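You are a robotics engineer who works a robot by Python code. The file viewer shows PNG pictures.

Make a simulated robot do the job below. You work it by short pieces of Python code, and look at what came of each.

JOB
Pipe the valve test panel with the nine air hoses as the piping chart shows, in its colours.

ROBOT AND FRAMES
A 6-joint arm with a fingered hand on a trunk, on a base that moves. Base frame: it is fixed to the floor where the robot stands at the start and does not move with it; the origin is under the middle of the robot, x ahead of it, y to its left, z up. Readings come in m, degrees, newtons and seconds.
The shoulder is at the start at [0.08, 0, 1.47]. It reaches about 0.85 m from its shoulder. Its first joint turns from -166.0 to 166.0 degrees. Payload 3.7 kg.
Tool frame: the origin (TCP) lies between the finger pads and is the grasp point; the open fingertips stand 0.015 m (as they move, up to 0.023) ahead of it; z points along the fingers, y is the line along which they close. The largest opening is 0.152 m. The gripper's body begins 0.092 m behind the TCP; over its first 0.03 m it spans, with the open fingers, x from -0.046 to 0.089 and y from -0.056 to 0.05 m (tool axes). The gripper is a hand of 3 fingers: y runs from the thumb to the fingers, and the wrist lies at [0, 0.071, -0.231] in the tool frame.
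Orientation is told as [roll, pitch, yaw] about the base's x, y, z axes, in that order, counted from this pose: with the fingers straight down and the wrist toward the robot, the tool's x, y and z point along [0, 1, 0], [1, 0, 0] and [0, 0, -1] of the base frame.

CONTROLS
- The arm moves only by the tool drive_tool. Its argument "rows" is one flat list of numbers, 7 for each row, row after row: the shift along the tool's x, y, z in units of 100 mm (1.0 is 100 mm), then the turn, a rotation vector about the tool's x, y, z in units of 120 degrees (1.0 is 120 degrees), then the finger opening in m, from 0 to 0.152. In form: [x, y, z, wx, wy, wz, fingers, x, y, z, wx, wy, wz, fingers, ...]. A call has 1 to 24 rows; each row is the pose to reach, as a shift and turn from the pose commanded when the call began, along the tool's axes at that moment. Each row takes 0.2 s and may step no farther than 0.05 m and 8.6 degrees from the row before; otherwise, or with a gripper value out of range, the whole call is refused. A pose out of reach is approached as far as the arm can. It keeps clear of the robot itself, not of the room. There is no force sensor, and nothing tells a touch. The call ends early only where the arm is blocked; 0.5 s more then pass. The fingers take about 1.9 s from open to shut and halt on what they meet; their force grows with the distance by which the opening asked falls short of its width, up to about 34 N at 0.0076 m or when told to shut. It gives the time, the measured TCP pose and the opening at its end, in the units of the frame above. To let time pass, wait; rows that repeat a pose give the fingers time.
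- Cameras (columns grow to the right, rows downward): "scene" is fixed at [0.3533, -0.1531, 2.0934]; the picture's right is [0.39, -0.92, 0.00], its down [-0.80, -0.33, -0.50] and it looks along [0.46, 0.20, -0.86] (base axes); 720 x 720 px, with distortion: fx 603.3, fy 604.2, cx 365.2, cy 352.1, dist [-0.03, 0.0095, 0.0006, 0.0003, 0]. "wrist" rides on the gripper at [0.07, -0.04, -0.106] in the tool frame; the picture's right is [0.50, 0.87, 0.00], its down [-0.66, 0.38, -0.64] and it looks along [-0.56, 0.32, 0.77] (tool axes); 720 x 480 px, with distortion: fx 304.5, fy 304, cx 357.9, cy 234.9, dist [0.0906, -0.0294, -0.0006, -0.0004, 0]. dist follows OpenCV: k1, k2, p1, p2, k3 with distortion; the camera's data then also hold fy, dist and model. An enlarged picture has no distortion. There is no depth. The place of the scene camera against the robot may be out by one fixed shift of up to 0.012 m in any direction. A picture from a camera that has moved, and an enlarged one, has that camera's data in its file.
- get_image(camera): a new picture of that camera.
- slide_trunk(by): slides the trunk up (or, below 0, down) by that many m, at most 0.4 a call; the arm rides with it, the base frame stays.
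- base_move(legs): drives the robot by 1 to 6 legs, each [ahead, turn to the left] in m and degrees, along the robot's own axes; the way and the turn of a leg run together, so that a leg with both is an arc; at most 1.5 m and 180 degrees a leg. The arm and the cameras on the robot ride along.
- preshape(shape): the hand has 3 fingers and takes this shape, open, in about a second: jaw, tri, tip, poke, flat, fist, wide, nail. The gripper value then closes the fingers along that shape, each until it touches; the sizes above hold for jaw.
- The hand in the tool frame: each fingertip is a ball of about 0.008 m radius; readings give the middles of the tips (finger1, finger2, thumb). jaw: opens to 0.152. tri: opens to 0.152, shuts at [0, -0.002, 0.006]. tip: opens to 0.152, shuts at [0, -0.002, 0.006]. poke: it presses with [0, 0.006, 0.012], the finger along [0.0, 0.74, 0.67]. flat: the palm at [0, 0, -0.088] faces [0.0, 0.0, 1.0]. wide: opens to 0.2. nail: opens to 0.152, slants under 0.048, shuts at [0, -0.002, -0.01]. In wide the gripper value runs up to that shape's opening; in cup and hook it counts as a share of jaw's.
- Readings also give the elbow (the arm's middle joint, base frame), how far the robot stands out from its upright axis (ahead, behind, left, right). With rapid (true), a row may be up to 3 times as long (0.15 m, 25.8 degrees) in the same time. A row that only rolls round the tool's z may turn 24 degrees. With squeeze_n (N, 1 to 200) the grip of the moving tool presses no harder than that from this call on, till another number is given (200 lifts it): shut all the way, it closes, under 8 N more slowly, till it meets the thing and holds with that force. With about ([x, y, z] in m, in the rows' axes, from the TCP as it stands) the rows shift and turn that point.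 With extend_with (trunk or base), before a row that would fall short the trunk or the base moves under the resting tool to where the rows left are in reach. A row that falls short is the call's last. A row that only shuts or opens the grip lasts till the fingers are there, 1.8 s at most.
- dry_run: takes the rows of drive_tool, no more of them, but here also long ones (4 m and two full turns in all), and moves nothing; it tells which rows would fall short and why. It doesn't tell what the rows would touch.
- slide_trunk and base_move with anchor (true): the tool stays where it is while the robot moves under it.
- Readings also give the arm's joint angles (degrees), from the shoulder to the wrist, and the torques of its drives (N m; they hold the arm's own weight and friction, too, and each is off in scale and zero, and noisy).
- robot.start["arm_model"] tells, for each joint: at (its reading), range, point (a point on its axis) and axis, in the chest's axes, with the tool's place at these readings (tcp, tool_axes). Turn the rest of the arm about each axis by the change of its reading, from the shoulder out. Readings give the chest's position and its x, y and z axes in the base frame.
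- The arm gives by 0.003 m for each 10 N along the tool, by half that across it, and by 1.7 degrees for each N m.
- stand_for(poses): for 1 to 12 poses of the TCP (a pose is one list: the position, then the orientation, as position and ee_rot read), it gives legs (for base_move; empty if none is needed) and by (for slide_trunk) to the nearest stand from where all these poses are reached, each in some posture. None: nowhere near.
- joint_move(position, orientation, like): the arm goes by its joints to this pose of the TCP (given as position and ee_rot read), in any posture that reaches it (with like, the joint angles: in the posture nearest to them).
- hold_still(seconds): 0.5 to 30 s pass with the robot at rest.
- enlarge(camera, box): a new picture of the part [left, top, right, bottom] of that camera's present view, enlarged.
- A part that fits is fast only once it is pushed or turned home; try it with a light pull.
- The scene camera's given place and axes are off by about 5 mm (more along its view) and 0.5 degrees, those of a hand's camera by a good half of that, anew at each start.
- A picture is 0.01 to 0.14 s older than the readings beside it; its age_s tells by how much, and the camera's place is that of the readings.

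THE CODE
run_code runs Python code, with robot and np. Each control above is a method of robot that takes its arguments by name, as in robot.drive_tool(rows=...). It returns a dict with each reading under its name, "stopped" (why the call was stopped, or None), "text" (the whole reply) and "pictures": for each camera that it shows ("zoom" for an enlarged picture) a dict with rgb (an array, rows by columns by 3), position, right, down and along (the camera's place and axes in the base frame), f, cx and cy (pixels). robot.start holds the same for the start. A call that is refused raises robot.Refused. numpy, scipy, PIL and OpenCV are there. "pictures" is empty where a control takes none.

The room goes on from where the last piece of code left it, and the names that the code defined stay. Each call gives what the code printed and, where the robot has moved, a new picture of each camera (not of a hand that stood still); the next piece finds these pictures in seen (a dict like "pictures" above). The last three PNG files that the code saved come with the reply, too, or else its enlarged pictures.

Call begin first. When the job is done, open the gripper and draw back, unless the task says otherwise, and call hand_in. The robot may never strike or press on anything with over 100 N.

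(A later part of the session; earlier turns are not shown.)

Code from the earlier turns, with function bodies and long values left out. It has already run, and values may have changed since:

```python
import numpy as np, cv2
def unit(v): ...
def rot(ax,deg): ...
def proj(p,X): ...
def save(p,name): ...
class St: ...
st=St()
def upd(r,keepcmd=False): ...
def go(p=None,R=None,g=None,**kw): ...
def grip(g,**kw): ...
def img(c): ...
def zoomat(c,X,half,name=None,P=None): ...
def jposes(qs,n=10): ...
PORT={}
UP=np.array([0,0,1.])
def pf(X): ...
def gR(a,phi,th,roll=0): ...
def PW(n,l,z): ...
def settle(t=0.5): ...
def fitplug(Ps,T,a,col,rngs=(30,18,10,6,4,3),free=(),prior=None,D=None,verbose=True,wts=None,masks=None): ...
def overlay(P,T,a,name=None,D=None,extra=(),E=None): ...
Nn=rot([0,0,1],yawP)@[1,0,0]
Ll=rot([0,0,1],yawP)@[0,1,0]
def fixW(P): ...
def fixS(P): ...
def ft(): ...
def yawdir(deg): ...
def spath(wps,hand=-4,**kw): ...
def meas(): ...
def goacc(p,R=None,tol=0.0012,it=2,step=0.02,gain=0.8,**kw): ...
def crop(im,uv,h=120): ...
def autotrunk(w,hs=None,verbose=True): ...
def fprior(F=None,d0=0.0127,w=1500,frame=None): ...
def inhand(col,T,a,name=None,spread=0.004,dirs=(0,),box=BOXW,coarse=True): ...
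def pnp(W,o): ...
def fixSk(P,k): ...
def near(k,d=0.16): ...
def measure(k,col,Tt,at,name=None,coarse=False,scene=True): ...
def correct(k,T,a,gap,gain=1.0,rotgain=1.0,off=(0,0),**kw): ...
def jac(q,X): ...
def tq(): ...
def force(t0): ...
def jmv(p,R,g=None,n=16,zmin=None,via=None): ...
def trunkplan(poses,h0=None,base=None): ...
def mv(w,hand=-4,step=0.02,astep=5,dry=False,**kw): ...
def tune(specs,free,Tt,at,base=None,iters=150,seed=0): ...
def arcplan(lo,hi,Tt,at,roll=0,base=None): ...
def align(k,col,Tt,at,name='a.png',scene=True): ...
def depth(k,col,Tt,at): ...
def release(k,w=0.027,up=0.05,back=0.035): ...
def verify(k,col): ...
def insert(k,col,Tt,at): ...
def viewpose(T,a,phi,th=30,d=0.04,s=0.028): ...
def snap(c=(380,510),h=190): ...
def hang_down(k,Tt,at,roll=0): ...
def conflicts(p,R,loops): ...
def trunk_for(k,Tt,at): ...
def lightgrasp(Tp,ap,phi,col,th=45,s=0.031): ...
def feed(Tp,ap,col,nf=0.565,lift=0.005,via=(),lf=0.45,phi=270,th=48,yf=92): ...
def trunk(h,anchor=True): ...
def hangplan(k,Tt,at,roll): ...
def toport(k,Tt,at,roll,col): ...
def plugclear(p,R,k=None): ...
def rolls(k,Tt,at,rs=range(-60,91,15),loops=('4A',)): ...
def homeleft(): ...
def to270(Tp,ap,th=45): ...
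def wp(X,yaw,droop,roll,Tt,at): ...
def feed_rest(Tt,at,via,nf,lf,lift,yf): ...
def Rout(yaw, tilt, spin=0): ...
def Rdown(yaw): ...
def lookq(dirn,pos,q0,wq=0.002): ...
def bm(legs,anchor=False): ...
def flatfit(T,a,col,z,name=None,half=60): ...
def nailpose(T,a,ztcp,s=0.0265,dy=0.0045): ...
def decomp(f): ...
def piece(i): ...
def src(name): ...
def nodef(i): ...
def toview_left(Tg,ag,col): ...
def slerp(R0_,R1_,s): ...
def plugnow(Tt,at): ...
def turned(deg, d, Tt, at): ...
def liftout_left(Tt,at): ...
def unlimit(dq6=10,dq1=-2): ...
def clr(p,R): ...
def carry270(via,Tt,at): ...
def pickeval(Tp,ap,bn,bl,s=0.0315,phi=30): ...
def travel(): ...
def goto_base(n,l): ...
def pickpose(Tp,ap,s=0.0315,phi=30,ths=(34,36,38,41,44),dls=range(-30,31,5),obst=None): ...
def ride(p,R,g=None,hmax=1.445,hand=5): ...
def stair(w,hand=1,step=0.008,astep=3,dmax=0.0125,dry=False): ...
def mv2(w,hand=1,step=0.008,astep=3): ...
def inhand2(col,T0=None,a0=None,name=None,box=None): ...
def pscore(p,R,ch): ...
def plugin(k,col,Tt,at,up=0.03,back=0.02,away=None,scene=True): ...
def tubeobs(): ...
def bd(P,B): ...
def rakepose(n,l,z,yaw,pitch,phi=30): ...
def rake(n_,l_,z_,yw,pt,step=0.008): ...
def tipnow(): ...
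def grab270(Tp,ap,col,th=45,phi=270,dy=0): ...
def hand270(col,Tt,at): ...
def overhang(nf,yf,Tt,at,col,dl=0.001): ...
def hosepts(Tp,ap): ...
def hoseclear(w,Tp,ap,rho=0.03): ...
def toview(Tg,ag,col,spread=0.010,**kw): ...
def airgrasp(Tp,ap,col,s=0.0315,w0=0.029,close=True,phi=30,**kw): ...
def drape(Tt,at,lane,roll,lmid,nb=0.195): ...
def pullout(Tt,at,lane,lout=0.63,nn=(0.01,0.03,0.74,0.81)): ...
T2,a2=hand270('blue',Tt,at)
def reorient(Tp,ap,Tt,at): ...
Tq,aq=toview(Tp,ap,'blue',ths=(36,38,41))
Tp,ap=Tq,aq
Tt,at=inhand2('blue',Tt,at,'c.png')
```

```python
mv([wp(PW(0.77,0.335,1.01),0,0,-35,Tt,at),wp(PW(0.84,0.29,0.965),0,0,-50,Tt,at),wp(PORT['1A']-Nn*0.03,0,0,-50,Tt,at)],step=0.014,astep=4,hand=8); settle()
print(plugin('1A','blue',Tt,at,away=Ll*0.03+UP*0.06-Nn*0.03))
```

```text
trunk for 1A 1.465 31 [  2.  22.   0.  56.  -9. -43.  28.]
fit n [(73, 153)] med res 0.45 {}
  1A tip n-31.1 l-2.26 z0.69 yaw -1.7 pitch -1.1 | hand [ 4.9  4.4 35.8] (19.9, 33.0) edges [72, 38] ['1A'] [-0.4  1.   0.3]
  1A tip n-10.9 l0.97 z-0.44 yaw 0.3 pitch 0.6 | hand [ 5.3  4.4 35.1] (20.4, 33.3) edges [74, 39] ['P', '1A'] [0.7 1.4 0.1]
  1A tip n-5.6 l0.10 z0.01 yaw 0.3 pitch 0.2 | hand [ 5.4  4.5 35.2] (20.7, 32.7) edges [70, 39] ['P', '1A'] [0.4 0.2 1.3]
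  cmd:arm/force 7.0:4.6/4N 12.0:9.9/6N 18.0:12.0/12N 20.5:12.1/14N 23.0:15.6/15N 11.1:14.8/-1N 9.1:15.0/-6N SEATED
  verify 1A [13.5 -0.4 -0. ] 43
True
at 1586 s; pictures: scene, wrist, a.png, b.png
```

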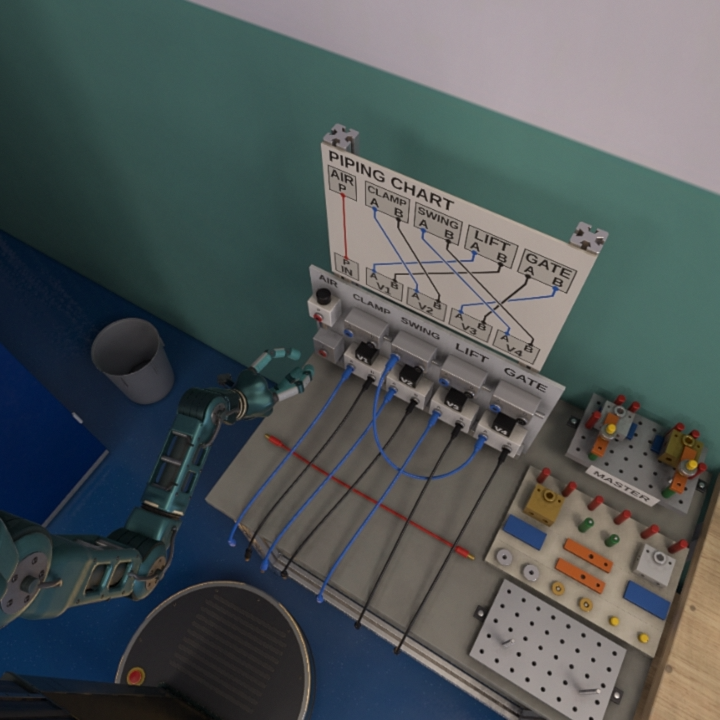

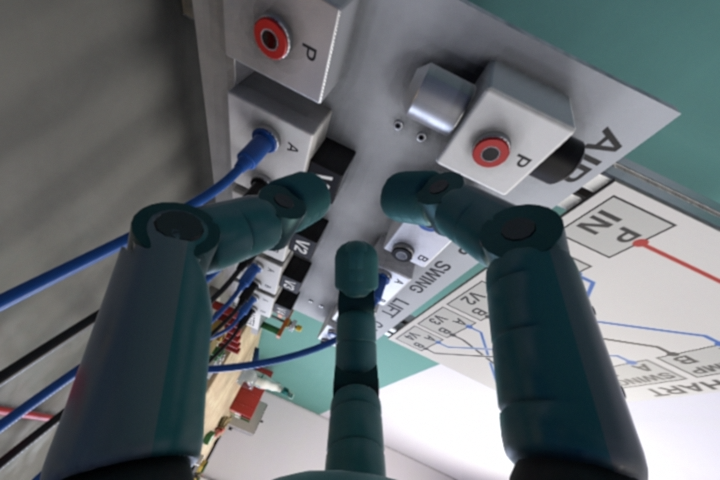

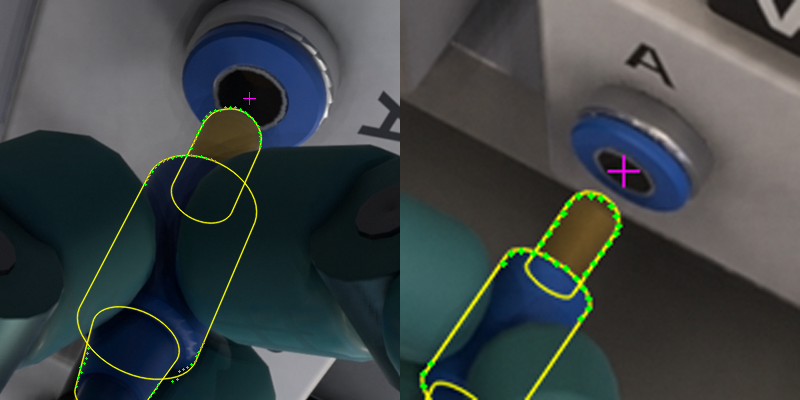

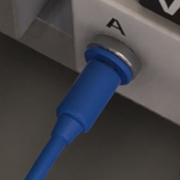

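```python
W=fixW(img('wrist')); Zw=fixW(zoomat('wrist',PORT['1A']-Nn*0.012,45,P=W))
T,a,_=fitplug([Zw],PORT['1A']+Nn*0.0146,Nn,'blue',rngs=(12,9,6,4,3),prior=lambda T,a:[(T[2]-PORT['1A'][2])*3e3,(T-PORT['1A'])@Ll*3e3,a[2]*300,a@Ll*300],verbose=False); print(pf(T-PORT['1A'])*1e3)
save(Zw,'a.png')
ims=[]
for k in ('1A','2A','3A','4A'):
    Zs=fixSk(zoomat('scene',PORT[k],60,P=fixS(img('scene'))),k); o=overlay(Zs,PORT[k]+Nn*0.016,Nn); c=proj(Zs,PORT[k]-Nn*0.012)
    ims.append(np.vstack([cv2.resize(crop(x,c,75),(300,300),interpolation=cv2.INTER_CUBIC) for x in (Zs['rgb'],o)]))
save(np.hstack(ims),'b.png')
```

```text
[18.7096 -2.3908 -2.3737]
at 1586 s; pictures: a.png, b.png
```

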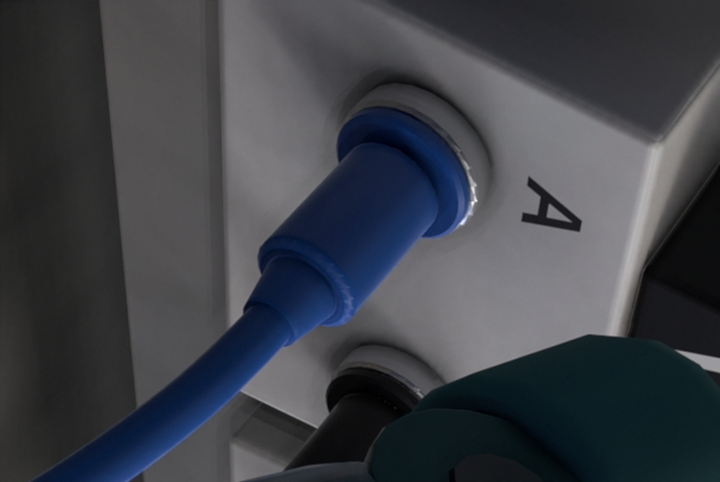

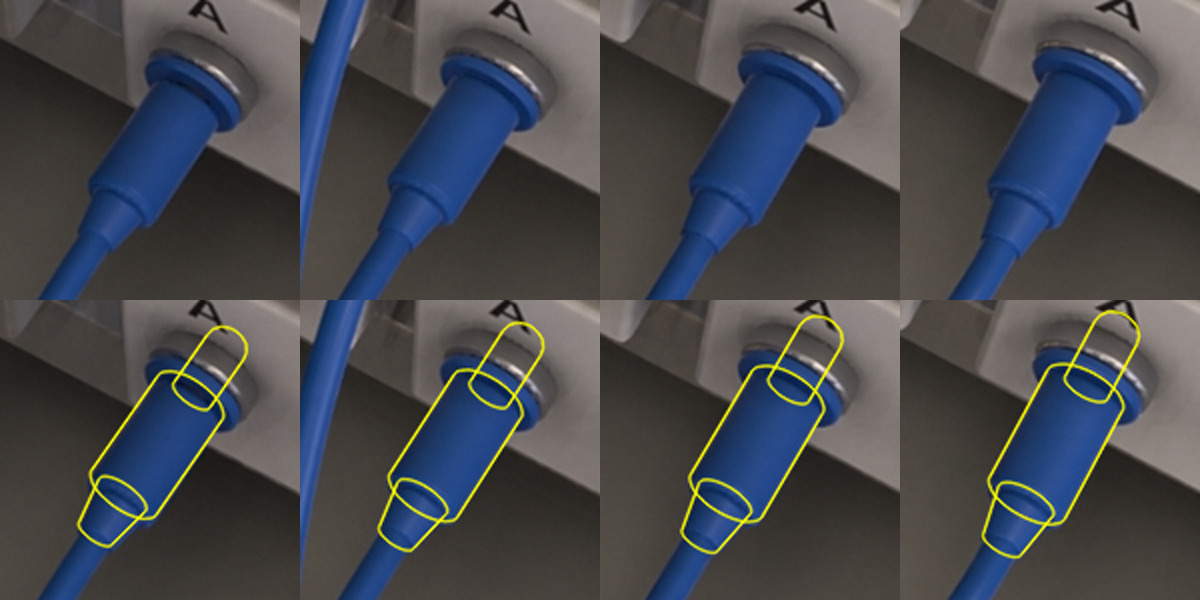

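```python
def gapview(ks,name='b.png'):
    ims=[]
    for k in ks:
        Zs=fixSk(zoomat('scene',PORT[k],60,P=fixS(img('scene'))),k); c=proj(Zs,PORT[k]-Nn*0.012)
        o=cv2.resize(crop(Zs['rgb'],c,75),(300,300),interpolation=cv2.INTER_CUBIC); o=(255*(o/255.)**0.7).astype(np.uint8); cv2.putText(o,k,(230,285),0,0.9,(255,255,0),2); ims.append(o)
    while len(ims)%4 and len(ims)>4: ims.append(np.zeros_like(ims[0]))
    save(np.vstack([np.hstack(ims[i:i+4]) for i in range(0,len(ims),4)]),name)
def repush(k,roll,Tt,at,away,Fmax=20):
    p,R,_=wp(PORT[k]+Nn*0.0145,0,0,roll,Tt,at); e=unit(R@np.array([0.866,0.5,0])); e=unit(e-Nn*(e@Nn))
    mv([(p-Nn*0.02+e*0.03,R,0.027),(p-Nn*0.012+e*0.006,R,None),(p-Nn*0.003,R,None)],step=0.008,hand=3); goacc(p-Nn*0.001,R); settle(); t0=tq()
    grip(0.0,squeeze_n=25,quiet=True); settle(); print(ft()[:6],force(t0)); p0=st.cp.copy(); m0=meas()[0]; log=[]
    for d in (0.003,0.006,0.008,0.010,0.012,0.014):
        go(p0+Nn*d,step=0.003,quiet=True); settle(); F=force(t0); log.append('%.0f:%.1f/%.0fN'%(d*1e3,(meas()[0]-m0)@Nn*1e3,F[0]))
        if F[0]>Fmax: break
    print(log); go(p0+Nn*0.003,quiet=True); release(k,up=0.03,back=0.02); mv([(st.cp+away,None,None)],step=0.015)
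repush('1A',-50,st.Tt,st.at,Ll*0.03+UP*0.06-Nn*0.03)
verify('1A','blue'); gapview(['1A','1B','2A','2B','3A','3B','4A','4B'])
```

```text
('rho', array([ 6.6, 12.3, 14. ]), 'z', array([5., 5., 5.]), 'w', 0.0114) [-0.8 -1.4 -1.2]
['3:0.2/3N', '6:0.4/8N', '8:0.6/9N', '10:1.1/13N', '12:1.4/17N', '14:2.4/20N']
  verify 1A [15.9 -0.5 -0. ] 41
at 1606 s; pictures: scene, wrist, b.png
```

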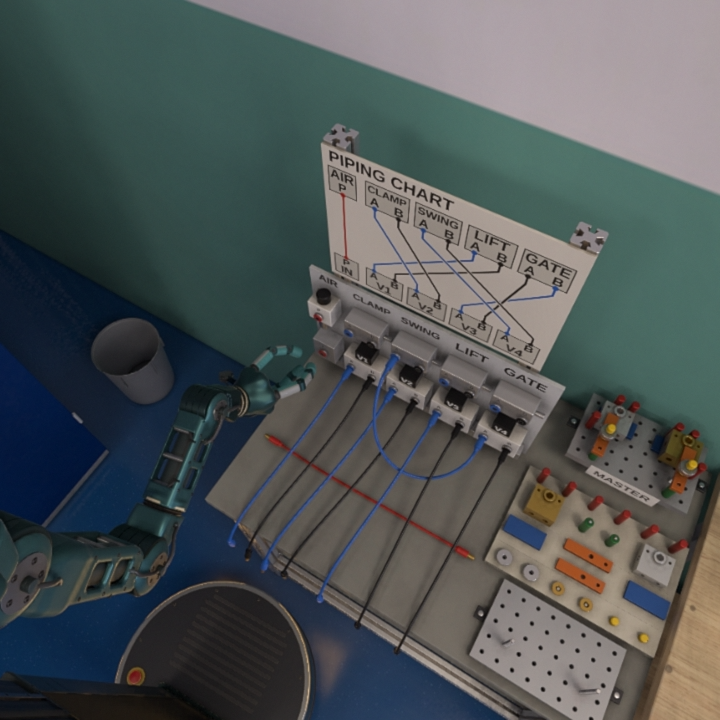

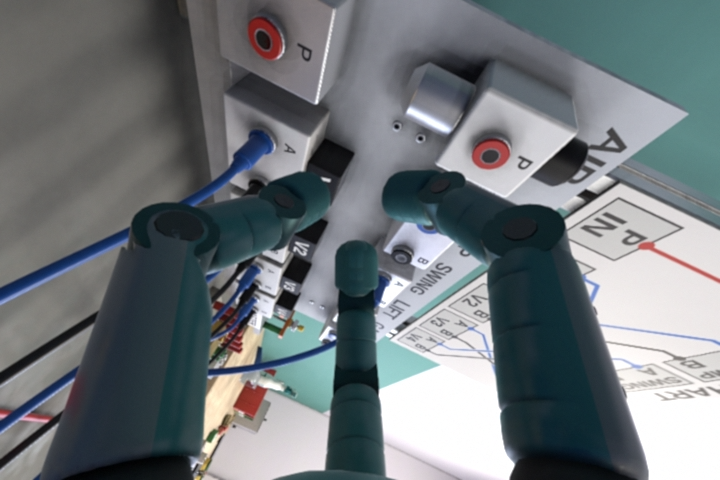

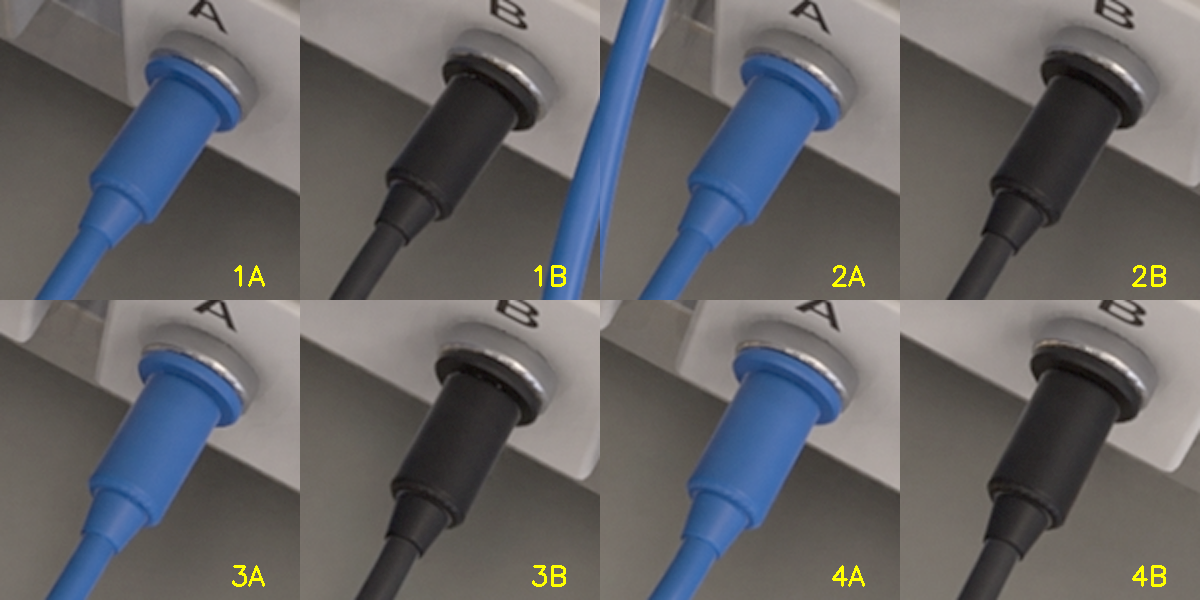

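```python
def insert(k,col,Tt,at):
    assert st.aligned
    t0=tq(); p0=st.cp+Nn*st.gap; pm0=meas()[0]+Nn*st.gap; log=[]
    def step(d,**kw):
        go(p0+Nn*d,step=0.003,quiet=True,**kw); settle(); F=force(t0); A=(meas()[0]-pm0)@Nn*1e3
        log.append('%.1f:%.1f/%.0fN'%(d*1e3,A,F[0])); return F,A
    F,A=step(0.007)
    if F[0]>6 or A<4: go(p0-Nn*0.006,quiet=True); print('did not enter',log); return False
    F,A=step(0.012,squeeze_n=25)
    if A<7.5: go(p0-Nn*0.006,quiet=True,squeeze_n=10); print('stuck early',log); return False
    for d in (0.018,0.0205,0.023,0.025,0.027,0.029):
        F,A=step(d)
        if (A>15.4 and F[0]>12.5) or F[0]>21: break
    Am=A; dm=d; back=A*1e-3-0.0045
    F,A=step(back)
    if F[0]>-3.5: back-=0.002; F,A=step(back)
    ok=A>13.2 and F[0]<-3.0 and Am-A<3.5
    if ok: step(dm+0.002)
    go(p0+Nn*(Am*1e-3),quiet=True); print('  cmd:arm/force',' '.join(log),'SEATED' if ok else 'NOT SURE'); return ok
mv([(PW(0.72,0.33,1.07),gR(yawdir(10),30,22),0.026)],step=0.025,astep=6); trunk(1.468)
Tp,ap=PW(0.69,0.353,0.857),yawdir(88.5)
to270(Tp,rot(UP,-10)@ap)
Tt,at=grab270(Tp,ap,'red',dy=-10)
carry270([(0.675,0.41,0.868,86),(0.615,0.452,0.866,95)],Tt,at)
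T2,a2=hand270('red',Tt,at)
```

```text
jmv {'m': 15.9, 'jump': 2.4, 'hand': 106.0, 'arm': 204.0, 'q': [25.0, 12.0, 0.0, 77.0, 85.0, -99.0, 89.0], 'q5': 85.2} z [1.06 1.02 1.   0.98 0.98 0.99] n [0.72 0.72 0.71 0.69 0.68 0.66]
fit n [(81, 167)] med res 0.24 {}
plug [0.6944 0.3518 0.8569] yaw 88.1 droop 0.4
down 0.0 [ 7.9  7.9 31.8] F [ 0.2  0.3 -1.1]
shut ('rho', array([14.7, 14.2,  7.5]), 'z', array([6.3, 4.6, 5.9]), 'w', 0.0064, 'h', array([ 9.7, 10.8, 20.4])) F [-0.6 -0.4 -2.7]
('rho', array([14.7, 14.5,  5.5]), 'z', array([6.3, 5.4, 5.6]), 'w', 0.0071)
fit n [(65, 141)] med res 0.22 {}
[ -0.1315 -11.6235  30.1861] [ -4.5064 -10.6731  31.6347] (40.9, -99.3)
s 32.6 up 2.7 left -14.0 d 14.2 | s 30.5 up 3.7 left 11.4 d 11.9 | s 23.5 up 13.0 left -2.0 d 13.1
at 1629 s; pictures: scene, wrist, a.png, b.png
```

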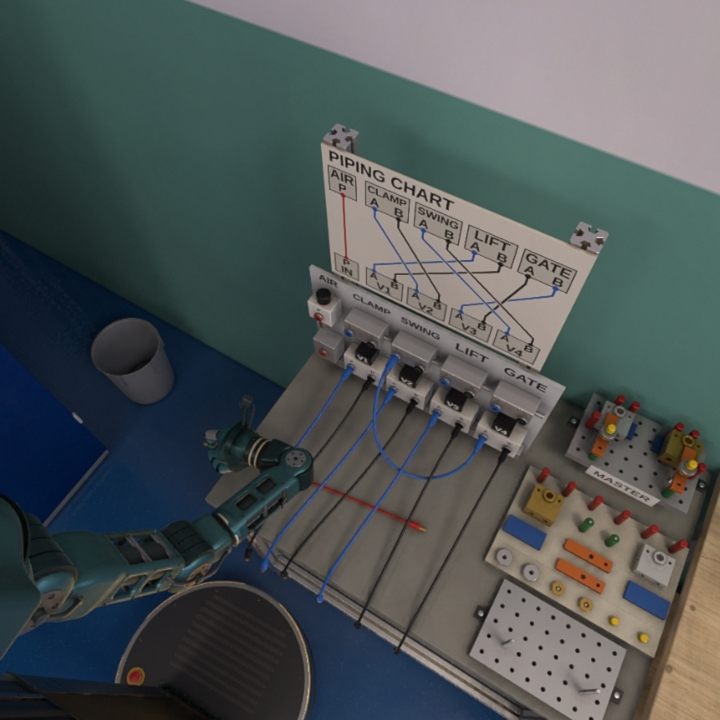

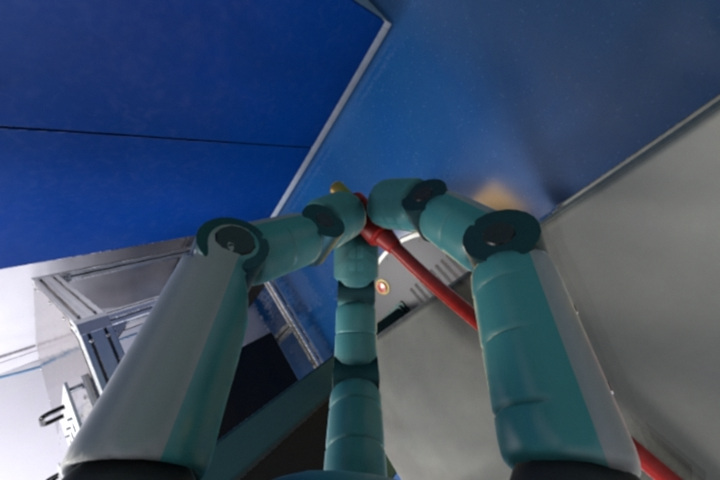

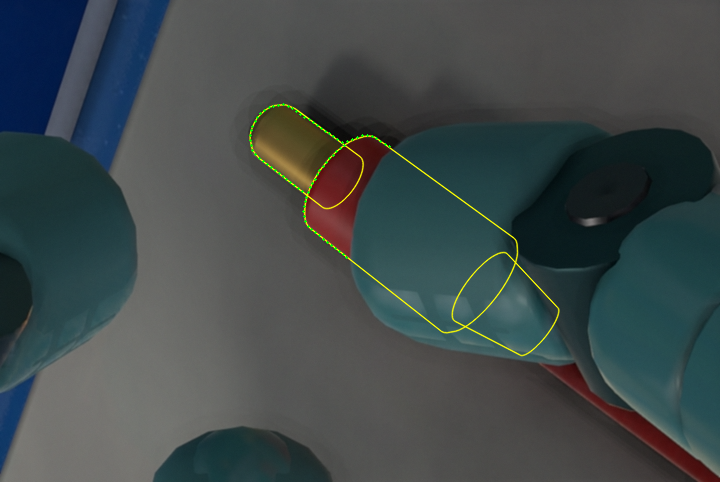

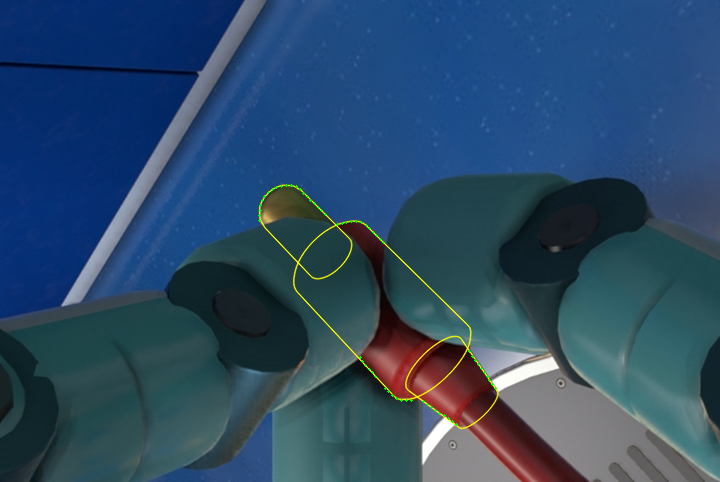

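```python
Tt,at=T2,a2
Tp,ap=overhang(0.612,96,Tt,at,'red')
reorient(Tp,ap,Tt,at)
Tq,aq=toview(Tp,ap,'red',ths=(36,38,41)); pickpose(Tq,aq,ths=(36,38,41));
```

```text
fit n [(169, 183)] med res 0.40 {}
plug [0.6079 0.4369 0.7904] yaw 100.1 droop 53.6
hose 30
jmv {'m': 10.7, 'jump': 2.3, 'hand': 134.0, 'arm': 196.0, 'q': [-29.0, 6.0, 0.0, 103.0, 1.0, -104.0, -11.0], 'q5': 71.3} z [0.94 0.94 0.94 0.95 0.96 0.97] n [0.61 0.63 0.64 0.65 0.64 0.63]
hose 117
pick th 36 dyaw -10 clear 7.0 margin 11.3
view f 0.35 d 0.035 cap 7.5 hose 15
fit n [(99, 172)] med res 0.30 {}
plug [0.612  0.4359 0.7911] yaw 100.7 droop 53.5
pick th 36 dyaw -10 clear 5.7 margin 9.6
at 1653 s; pictures: scene, wrist, b.png, a.png
```

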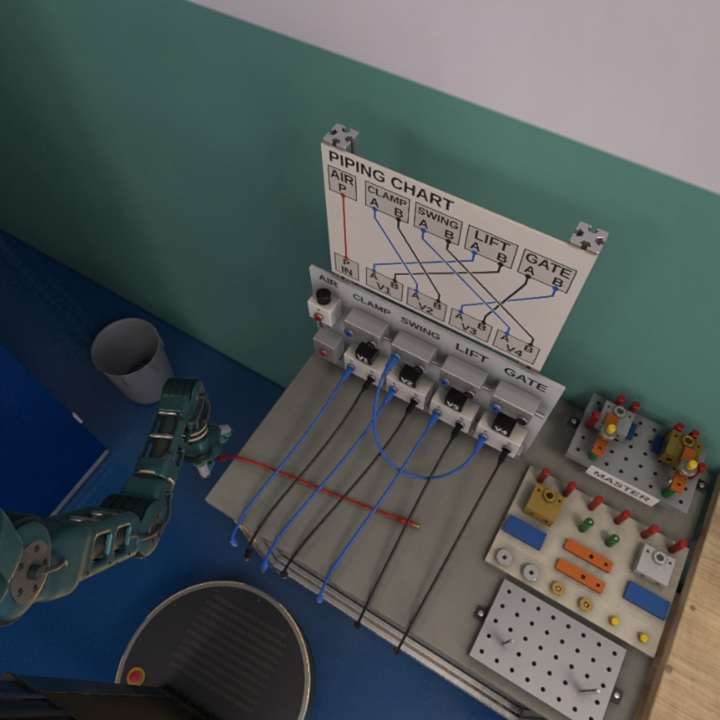

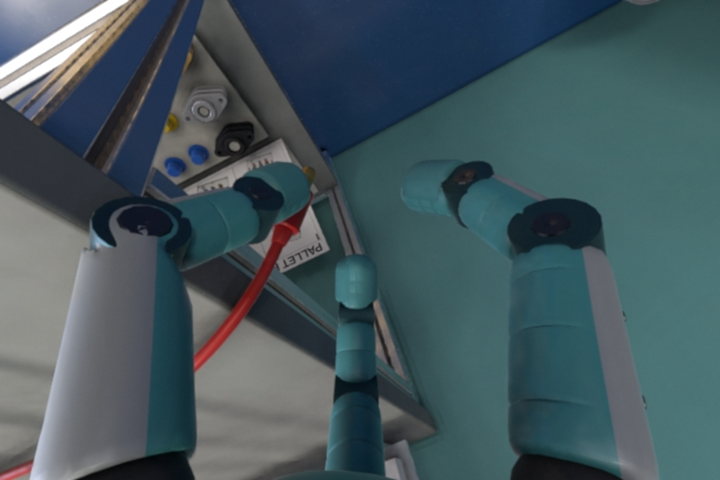

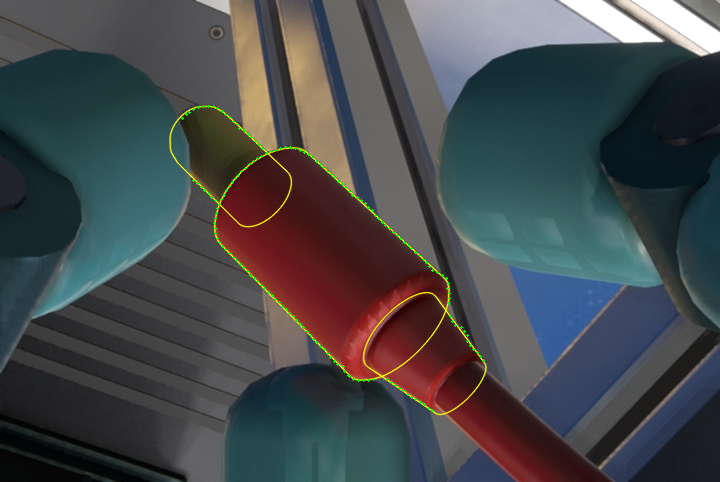

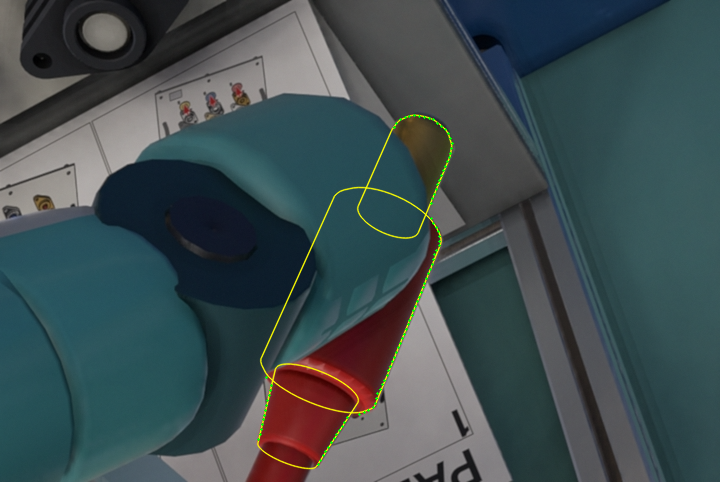

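```python
Tp,ap=Tq,aq
Tt,at=airgrasp(Tp,ap,'red',ths=(36,38,41))
print(st.q,st.r['chest position'])
```

```text
pick th 36 dyaw -10 clear 5.7 margin 9.6
fit n [(144, 146)] med res 0.29 {}
  centre err [-1.5799  0.2771  3.3837] (36.6, 19.5) track [0.4802 0.3374 0.1143]
fit n [(141, 150)] med res 0.27 {}
  centre err [-0.1671  0.481  -0.0466] (36.5, 19.6) track [-0.3395 -1.9772  0.7997]
s 18.1 up 16.8 left -4.8 d 17.5 | s 39.1 up -11.7 left -17.0 d 20.6 | s 35.2 up -6.2 left 20.4 d 21.3
('rho', array([12. , 14.1, 13. ]), 'z', array([4.8, 5.5, 5. ]), 'w', 0.0132, 'h', array([-34.2, -35. , -34.6]))
  T_t [ 9.5  5.5 33.4] (22.9, 24.1) [62, 69, 32]
s 25.9 up 12.1 left 0.8 d 12.2 | s 33.1 up -6.7 left -10.4 d 12.3 | s 32.3 up -3.6 left 13.2 d 13.7
[ -17.4   33.1    0.    29.9   -5.5 -102.4   -8. ] [0.2317, 0.2536, 1.467]
at 1657 s; pictures: scene, wrist, a.png, b.png
```

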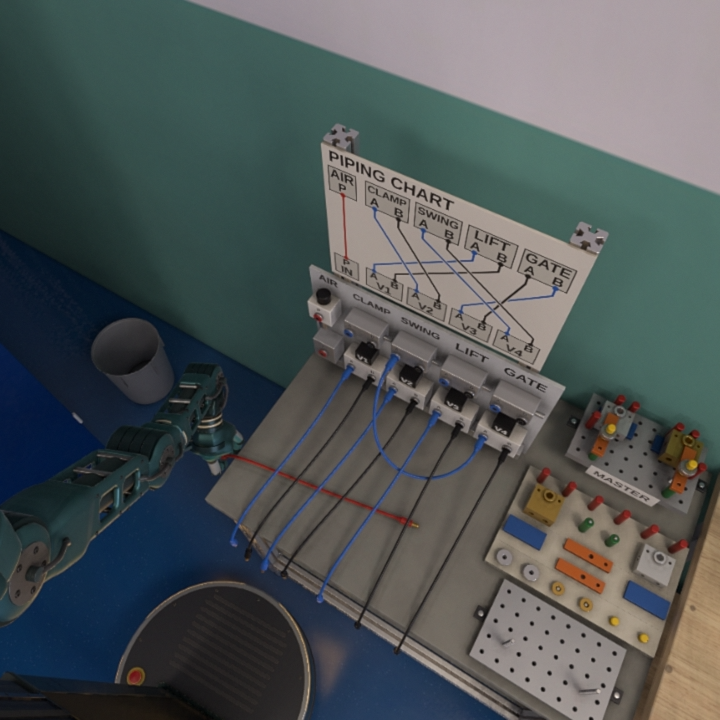

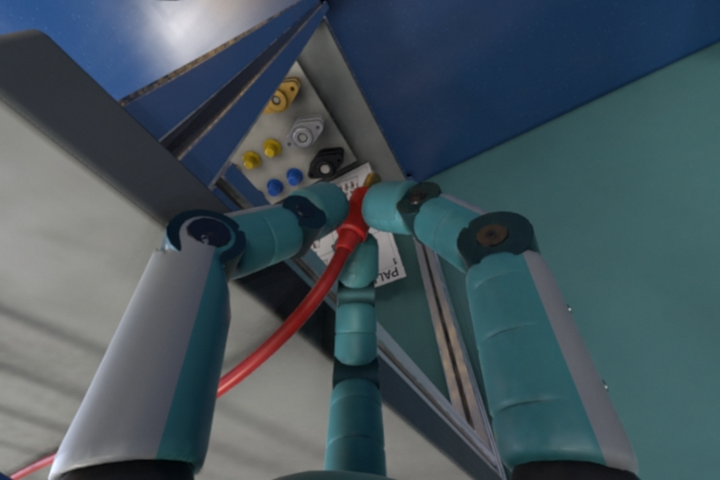

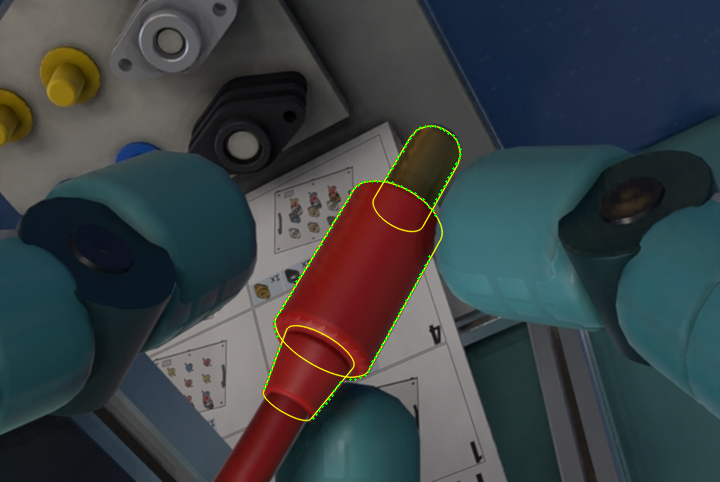

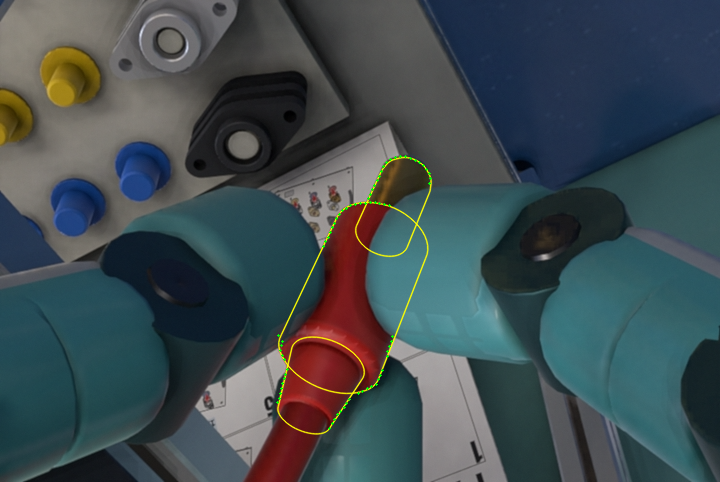

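```python
def pullout(Tt,at,lane,lout=0.63,nn=(0.01,0.03,0.74,0.81)):
    by=1.468-st.r['chest position'][2]
    if by>0.008: upd(robot.slide_trunk(by=float(by)))
    unlimit(8,-3)
    T,y,dr=plugnow(Tt,at); print(T,y,dr)
    S=[[T[0]+nn[0],0.52,max(0.85,T[2]+0.02),72,30,0],[T[0]+nn[1],lout,0.97,58,0,0],[nn[2],lout-0.08,1.2,38,-22,0],[nn[3],0.48,1.34,12,-18,0],[0.81,lane,1.34,0,-10,0]]
    F=[[.01,.01,.01,10,15,20],[.03,.01,.02,15,15,20],[.03,.01,.02,15,15,25],[.01,.03,.01,15,12,30],[0,0,0,3,8,25]]
    w=tune(S,F,Tt,at); mv(w,dry=True); ims=[]
    mv(w[:2],step=0.018,astep=5); ims.append(snap())
    mv(w[2:3],step=0.02,astep=5); ims.append(snap())
    mv(w[3:],step=0.018,astep=5); settle(1); ims.append(snap()); print(ft()[:6])
    save(np.hstack(ims),'a.png')
pullout(Tt,at,0.35,lout=0.73,nn=(0.01,0.03,0.71,0.81))
bm([[-0.24,0]]); settle(2)
drape(Tt,at,0.34,-10,0.345,nb=0.195)
Tt,at=inhand2('red',Tt,at,'c.png')
rolls('P',Tt,at,rs=range(-60,31,15))
```

```text
unlimit [11, 16, 23, 30] [0.6387 0.4494 0.8121]
[0.6419 0.4628 0.7798] 84.69628565918471 63.16205751865127
tuned 15.9
[[  0.65   0.52   0.85  76.86  15.71  -4.45]
 [  0.69   0.74   0.97  61.53  -5.72 -12.5 ]
 [  0.72   0.64   1.2   34.25 -29.35  -1.1 ]
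 [  0.81   0.47   1.34  21.14 -21.1   11.32]
 [  0.81   0.35   1.34   3.   -18.    25.  ]]
mv: clear 32 cap 14.4 [(0, 54, 1.456, 13)]
('rho', array([12.9, 14.1, 11.4]), 'z', array([4.7, 5.5, 5.1]), 'w', 0.0128)
base [-0.0422  0.2645  1.456 ] [-0.0032, 0.2647, -3.7] None tcp [0.5399 0.3335 1.3337]
[50, 45, 35, 25, 16]
base [0.1886 0.284  1.4554] [0.2261, 0.2517, -3.5] None tcp [0.6606 0.3474 1.0726]
('rho', array([11.9, 14.1, 11.4]), 'z', array([5.4, 5.5, 5.1]), 'w', 0.0129)
  T_t [ 1.1  5.1 35.6] (7.3, 39.6) [21, 31, 52, 48]
s 29.0 up 11.3 left 5.0 d 12.4 | s 31.0 up -4.8 left -10.2 d 11.2 | s 31.7 up -7.9 left 11.7 d 14.1
 roll -60 plug 32 1A box 11 kin 47 {}
 roll -45 plug 24 1A box 11 kin 47 {}
 roll -30 plug 19 1A box 11 kin 46 {}
 roll -15 plug 19 1A box 11 kin 45 {}
 roll 0 plug 25 1A box 11 kin 43 {}
 roll 15 plug 34 1A box 11 kin 41 {}
 roll 30 plug 44 1A box 11 kin 37 {}
at 1694 s; pictures: scene, wrist, a.png, c.png
```

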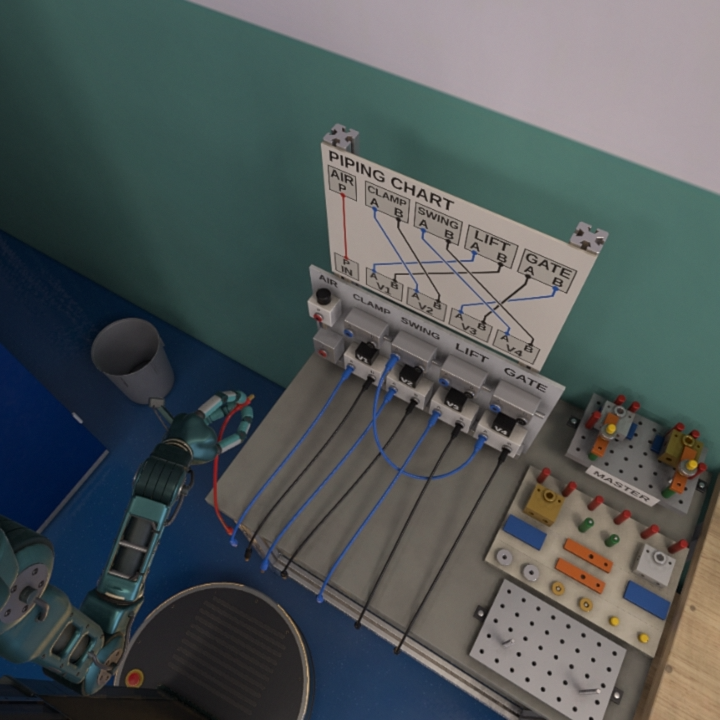

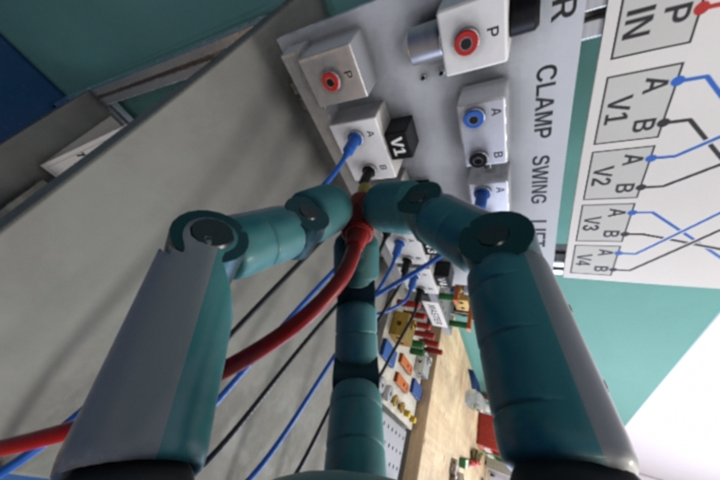

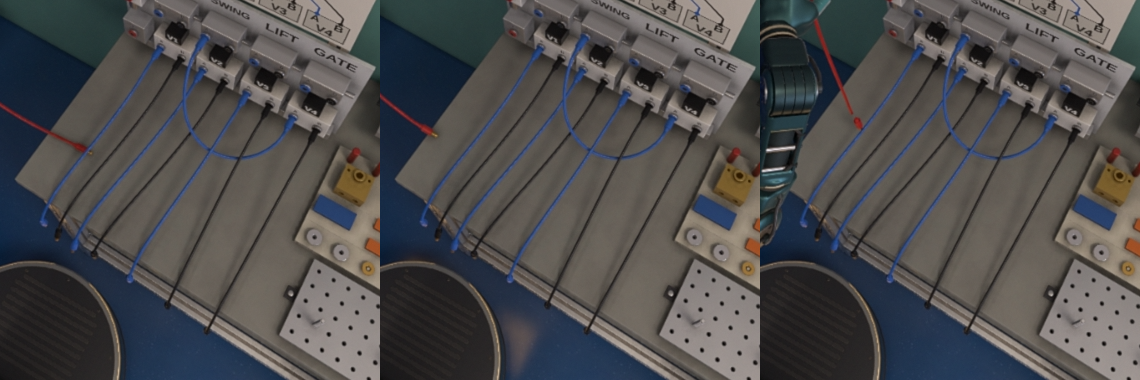

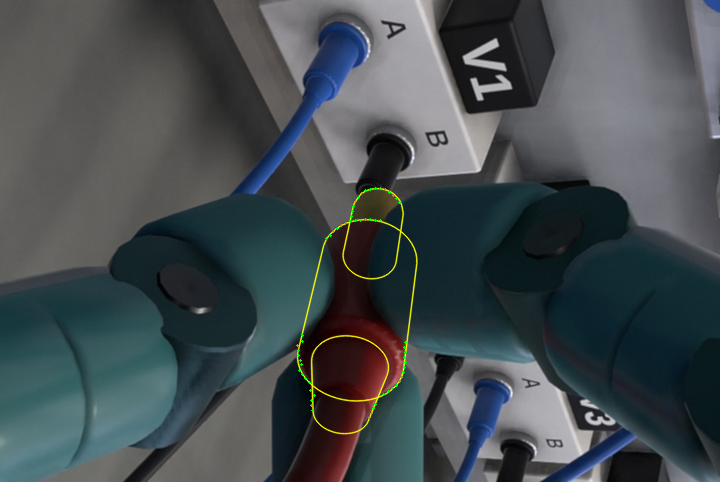

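```python
mv([wp(PW(0.80,0.335,1.0),0,0,0,Tt,at),wp(PORT['P']-Nn*0.03,0,0,0,Tt,at)],step=0.014,astep=4,hand=8); settle()
print(plugin('P','red',Tt,at,away=UP*0.06-Nn*0.04))
```

```text
trunk for P 1.29 28 [  9.  16.   0.  90.  47. -59.  20.]
fit n [(72, 134)] med res 0.34 {}
  P tip n-33.0 l2.37 z0.26 yaw -1.5 pitch -3.6 | hand [ 0.8  3.5 33.3] (4.3, 69.8) edges [69, 36] ['CA', 'P'] [1.9 0.2 0.1]
  P tip n-12.9 l0.42 z0.17 yaw 0.5 pitch 0.4 | hand [ 1.2  3.4 33.4] (4.5, 59.1) edges [70, 38] ['CA', 'P'] [ 1.7 -0.2 -0.1]
  P tip n-5.5 l-0.06 z-0.58 yaw 0.2 pitch -0.1 | hand [ 1.1  3.3 33.5] (4.3, 56.4) edges [68, 38] ['P'] [1.4 1.  0.1]
did not enter ['7.0:6.3/7N']
False
at 1714 s; pictures: scene, wrist, a.png
```

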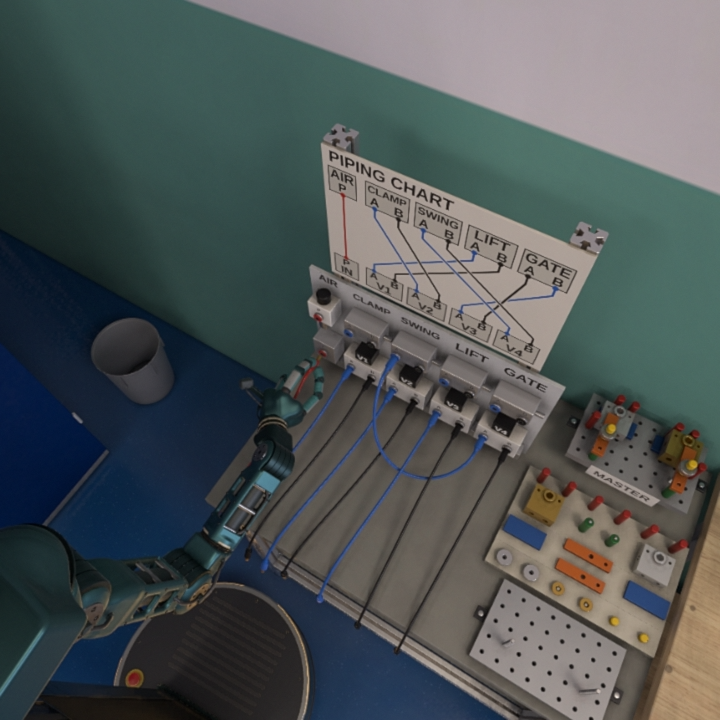

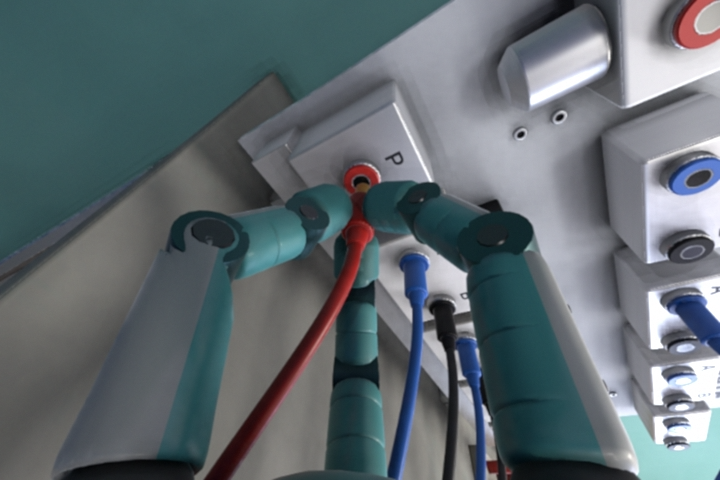

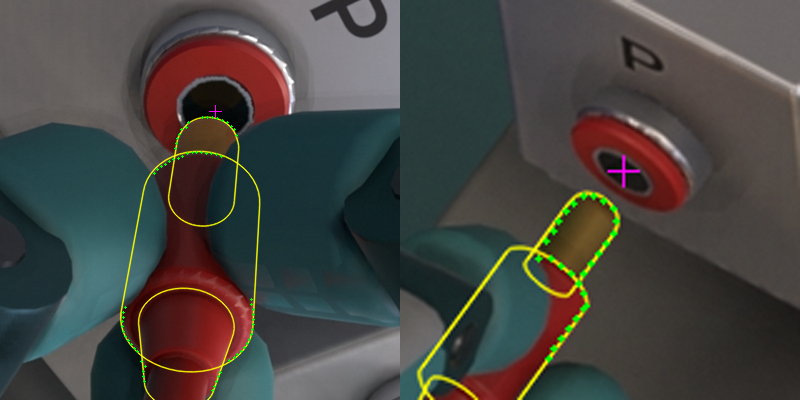

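```python
def insert(k,col,Tt,at):
    assert st.aligned
    t0=tq(); p0=st.cp+Nn*st.gap; pm0=meas()[0]+Nn*st.gap; log=[]
    def step(d,**kw):
        go(p0+Nn*d,step=0.003,quiet=True,**kw); settle(); F=force(t0); A=(meas()[0]-pm0)@Nn*1e3
        log.append('%.1f:%.1f/%.0fN'%(d*1e3,A,F[0])); return F,A
    F,A=step(0.007)
    if F[0]>9 or A<4: go(p0-Nn*0.006,quiet=True); print('did not enter',log); return False
    F,A=step(0.012,squeeze_n=25)
    if A<7.5: go(p0-Nn*0.006,quiet=True,squeeze_n=10); print('stuck early',log); return False
    for d in (0.018,0.0205,0.023,0.025,0.027,0.029):
        F,A=step(d)
        if (A>15.4 and F[0]>12.5) or F[0]>22: break
    Am=A; dm=d; back=A*1e-3-0.0045
    F,A=step(back)
    if F[0]>-3.5: back-=0.002; F,A=step(back)
    ok=A>13.2 and F[0]<-3.0 and Am-A<3.5
    if ok: step(dm+0.002)
    go(p0+Nn*(Am*1e-3),quiet=True); print('  cmd:arm/force',' '.join(log),'SEATED' if ok else 'NOT SURE'); return ok
go(st.cp-Nn*0.008,quiet=True); settle()
print(plugin('P','red',st.Tt,st.at,away=UP*0.06-Nn*0.04))
```

```text
trunk for P 1.293 31 [ 10.  16.   0.  86.  52. -55.  12.]
fit n [(69, 133)] med res 0.41 {}
  P tip n-13.2 l-1.30 z0.70 yaw -0.4 pitch 0.1 | hand [ 1.3  3.4 33.2] (4.7, 62.3) edges [71, 38] ['CA', 'P'] [0.6 0.1 0.7]
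  P tip n-12.8 l0.40 z-0.23 yaw 0.1 pitch 0.4 | hand [ 1.4  3.6 33.2] (5.0, 60.9) edges [72, 38] ['CA', 'P'] [ 1.3 -0.4  0.1]
  P tip n-6.4 l-0.91 z-0.78 yaw 0.0 pitch -0.7 | hand [ 1.6  3.2 32.7] (4.7, 63.7) edges [72, 38] ['P'] [ 1.2  0.  -0. ]
  P tip n-5.7 l-0.42 z0.78 yaw 0.5 pitch 0.1 | hand [ 1.2  3.6 33.7] (4.6, 56.6) edges [71, 38] ['P'] [ 0.7 -0.3 -0.1]
  cmd:arm/force 7.0:6.2/4N 12.0:10.9/6N 18.0:13.2/12N 20.5:12.7/14N 23.0:17.6/14N 13.1:17.0/-2N 11.1:16.6/-6N 25.0:18.0/17N SEATED
  verify P [16.1 -0.4 -0. ] 40
True
at 1747 s; pictures: scene, wrist, a.png, b.png
```

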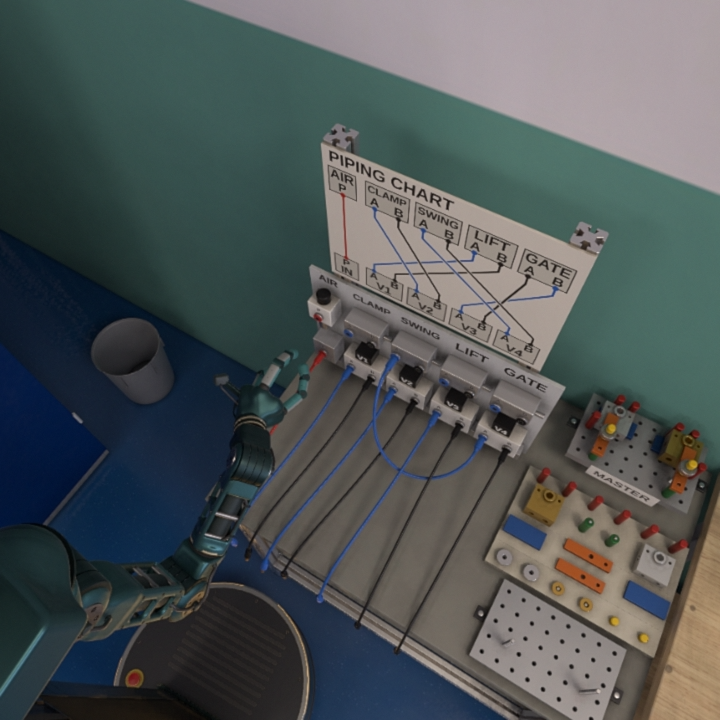

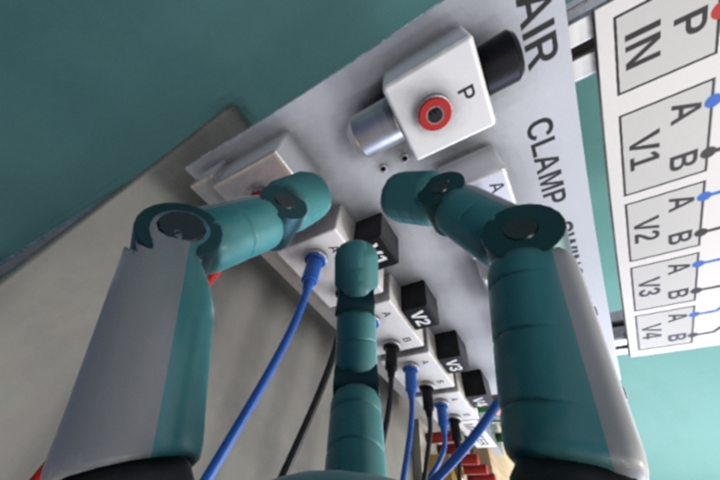

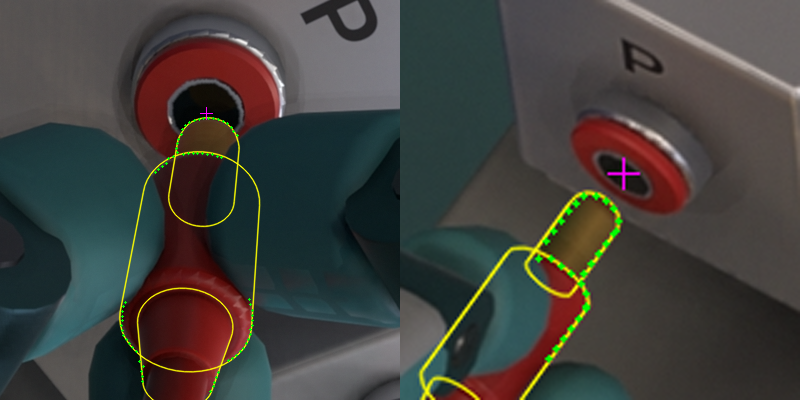

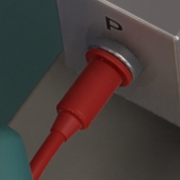

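```python
mv([(PW(0.70,0.32,1.08),gR(yawdir(0),30,25),0.04)],step=0.025,astep=6); trunk(1.468)
goto_base(0.10,0.10)
q=lookq([0.35,0.0,-0.93],[0.45,0.10,0.98],[0,0,0,100,30,-100,-60])
spath([(p,R,0.10) for p,R in jposes([q],12)],step=0.04,astep=8,hand=30,quiet=True); settle()
```

```text
base [0.0933 0.2758 1.4684] [0.1289, 0.26, -3.4] None tcp [0.6061 0.3121 1.0828]
travel [[0.61, 0.31, 1.08], [0.6, 0.32, 1.05], [0.59, 0.32, 1.03], [0.58, 0.32, 1.01], [0.57, 0.32, 0.99]]
base [0.0968 0.0993 1.4682] [0.1056, 0.0845, -8.2] None tcp [0.5693 0.098  0.9869]
base [0.1007 0.0997 1.468 ] [0.1148, 0.0859, -8.1] None tcp [0.5728 0.0975 0.9858]
[  52.  -22.    0.  105.   75. -107.   22.] [0.4548 0.1046 0.9737] [ 0.3578 -0.0056 -0.9385]
at 1775 s; pictures: scene, wrist
```

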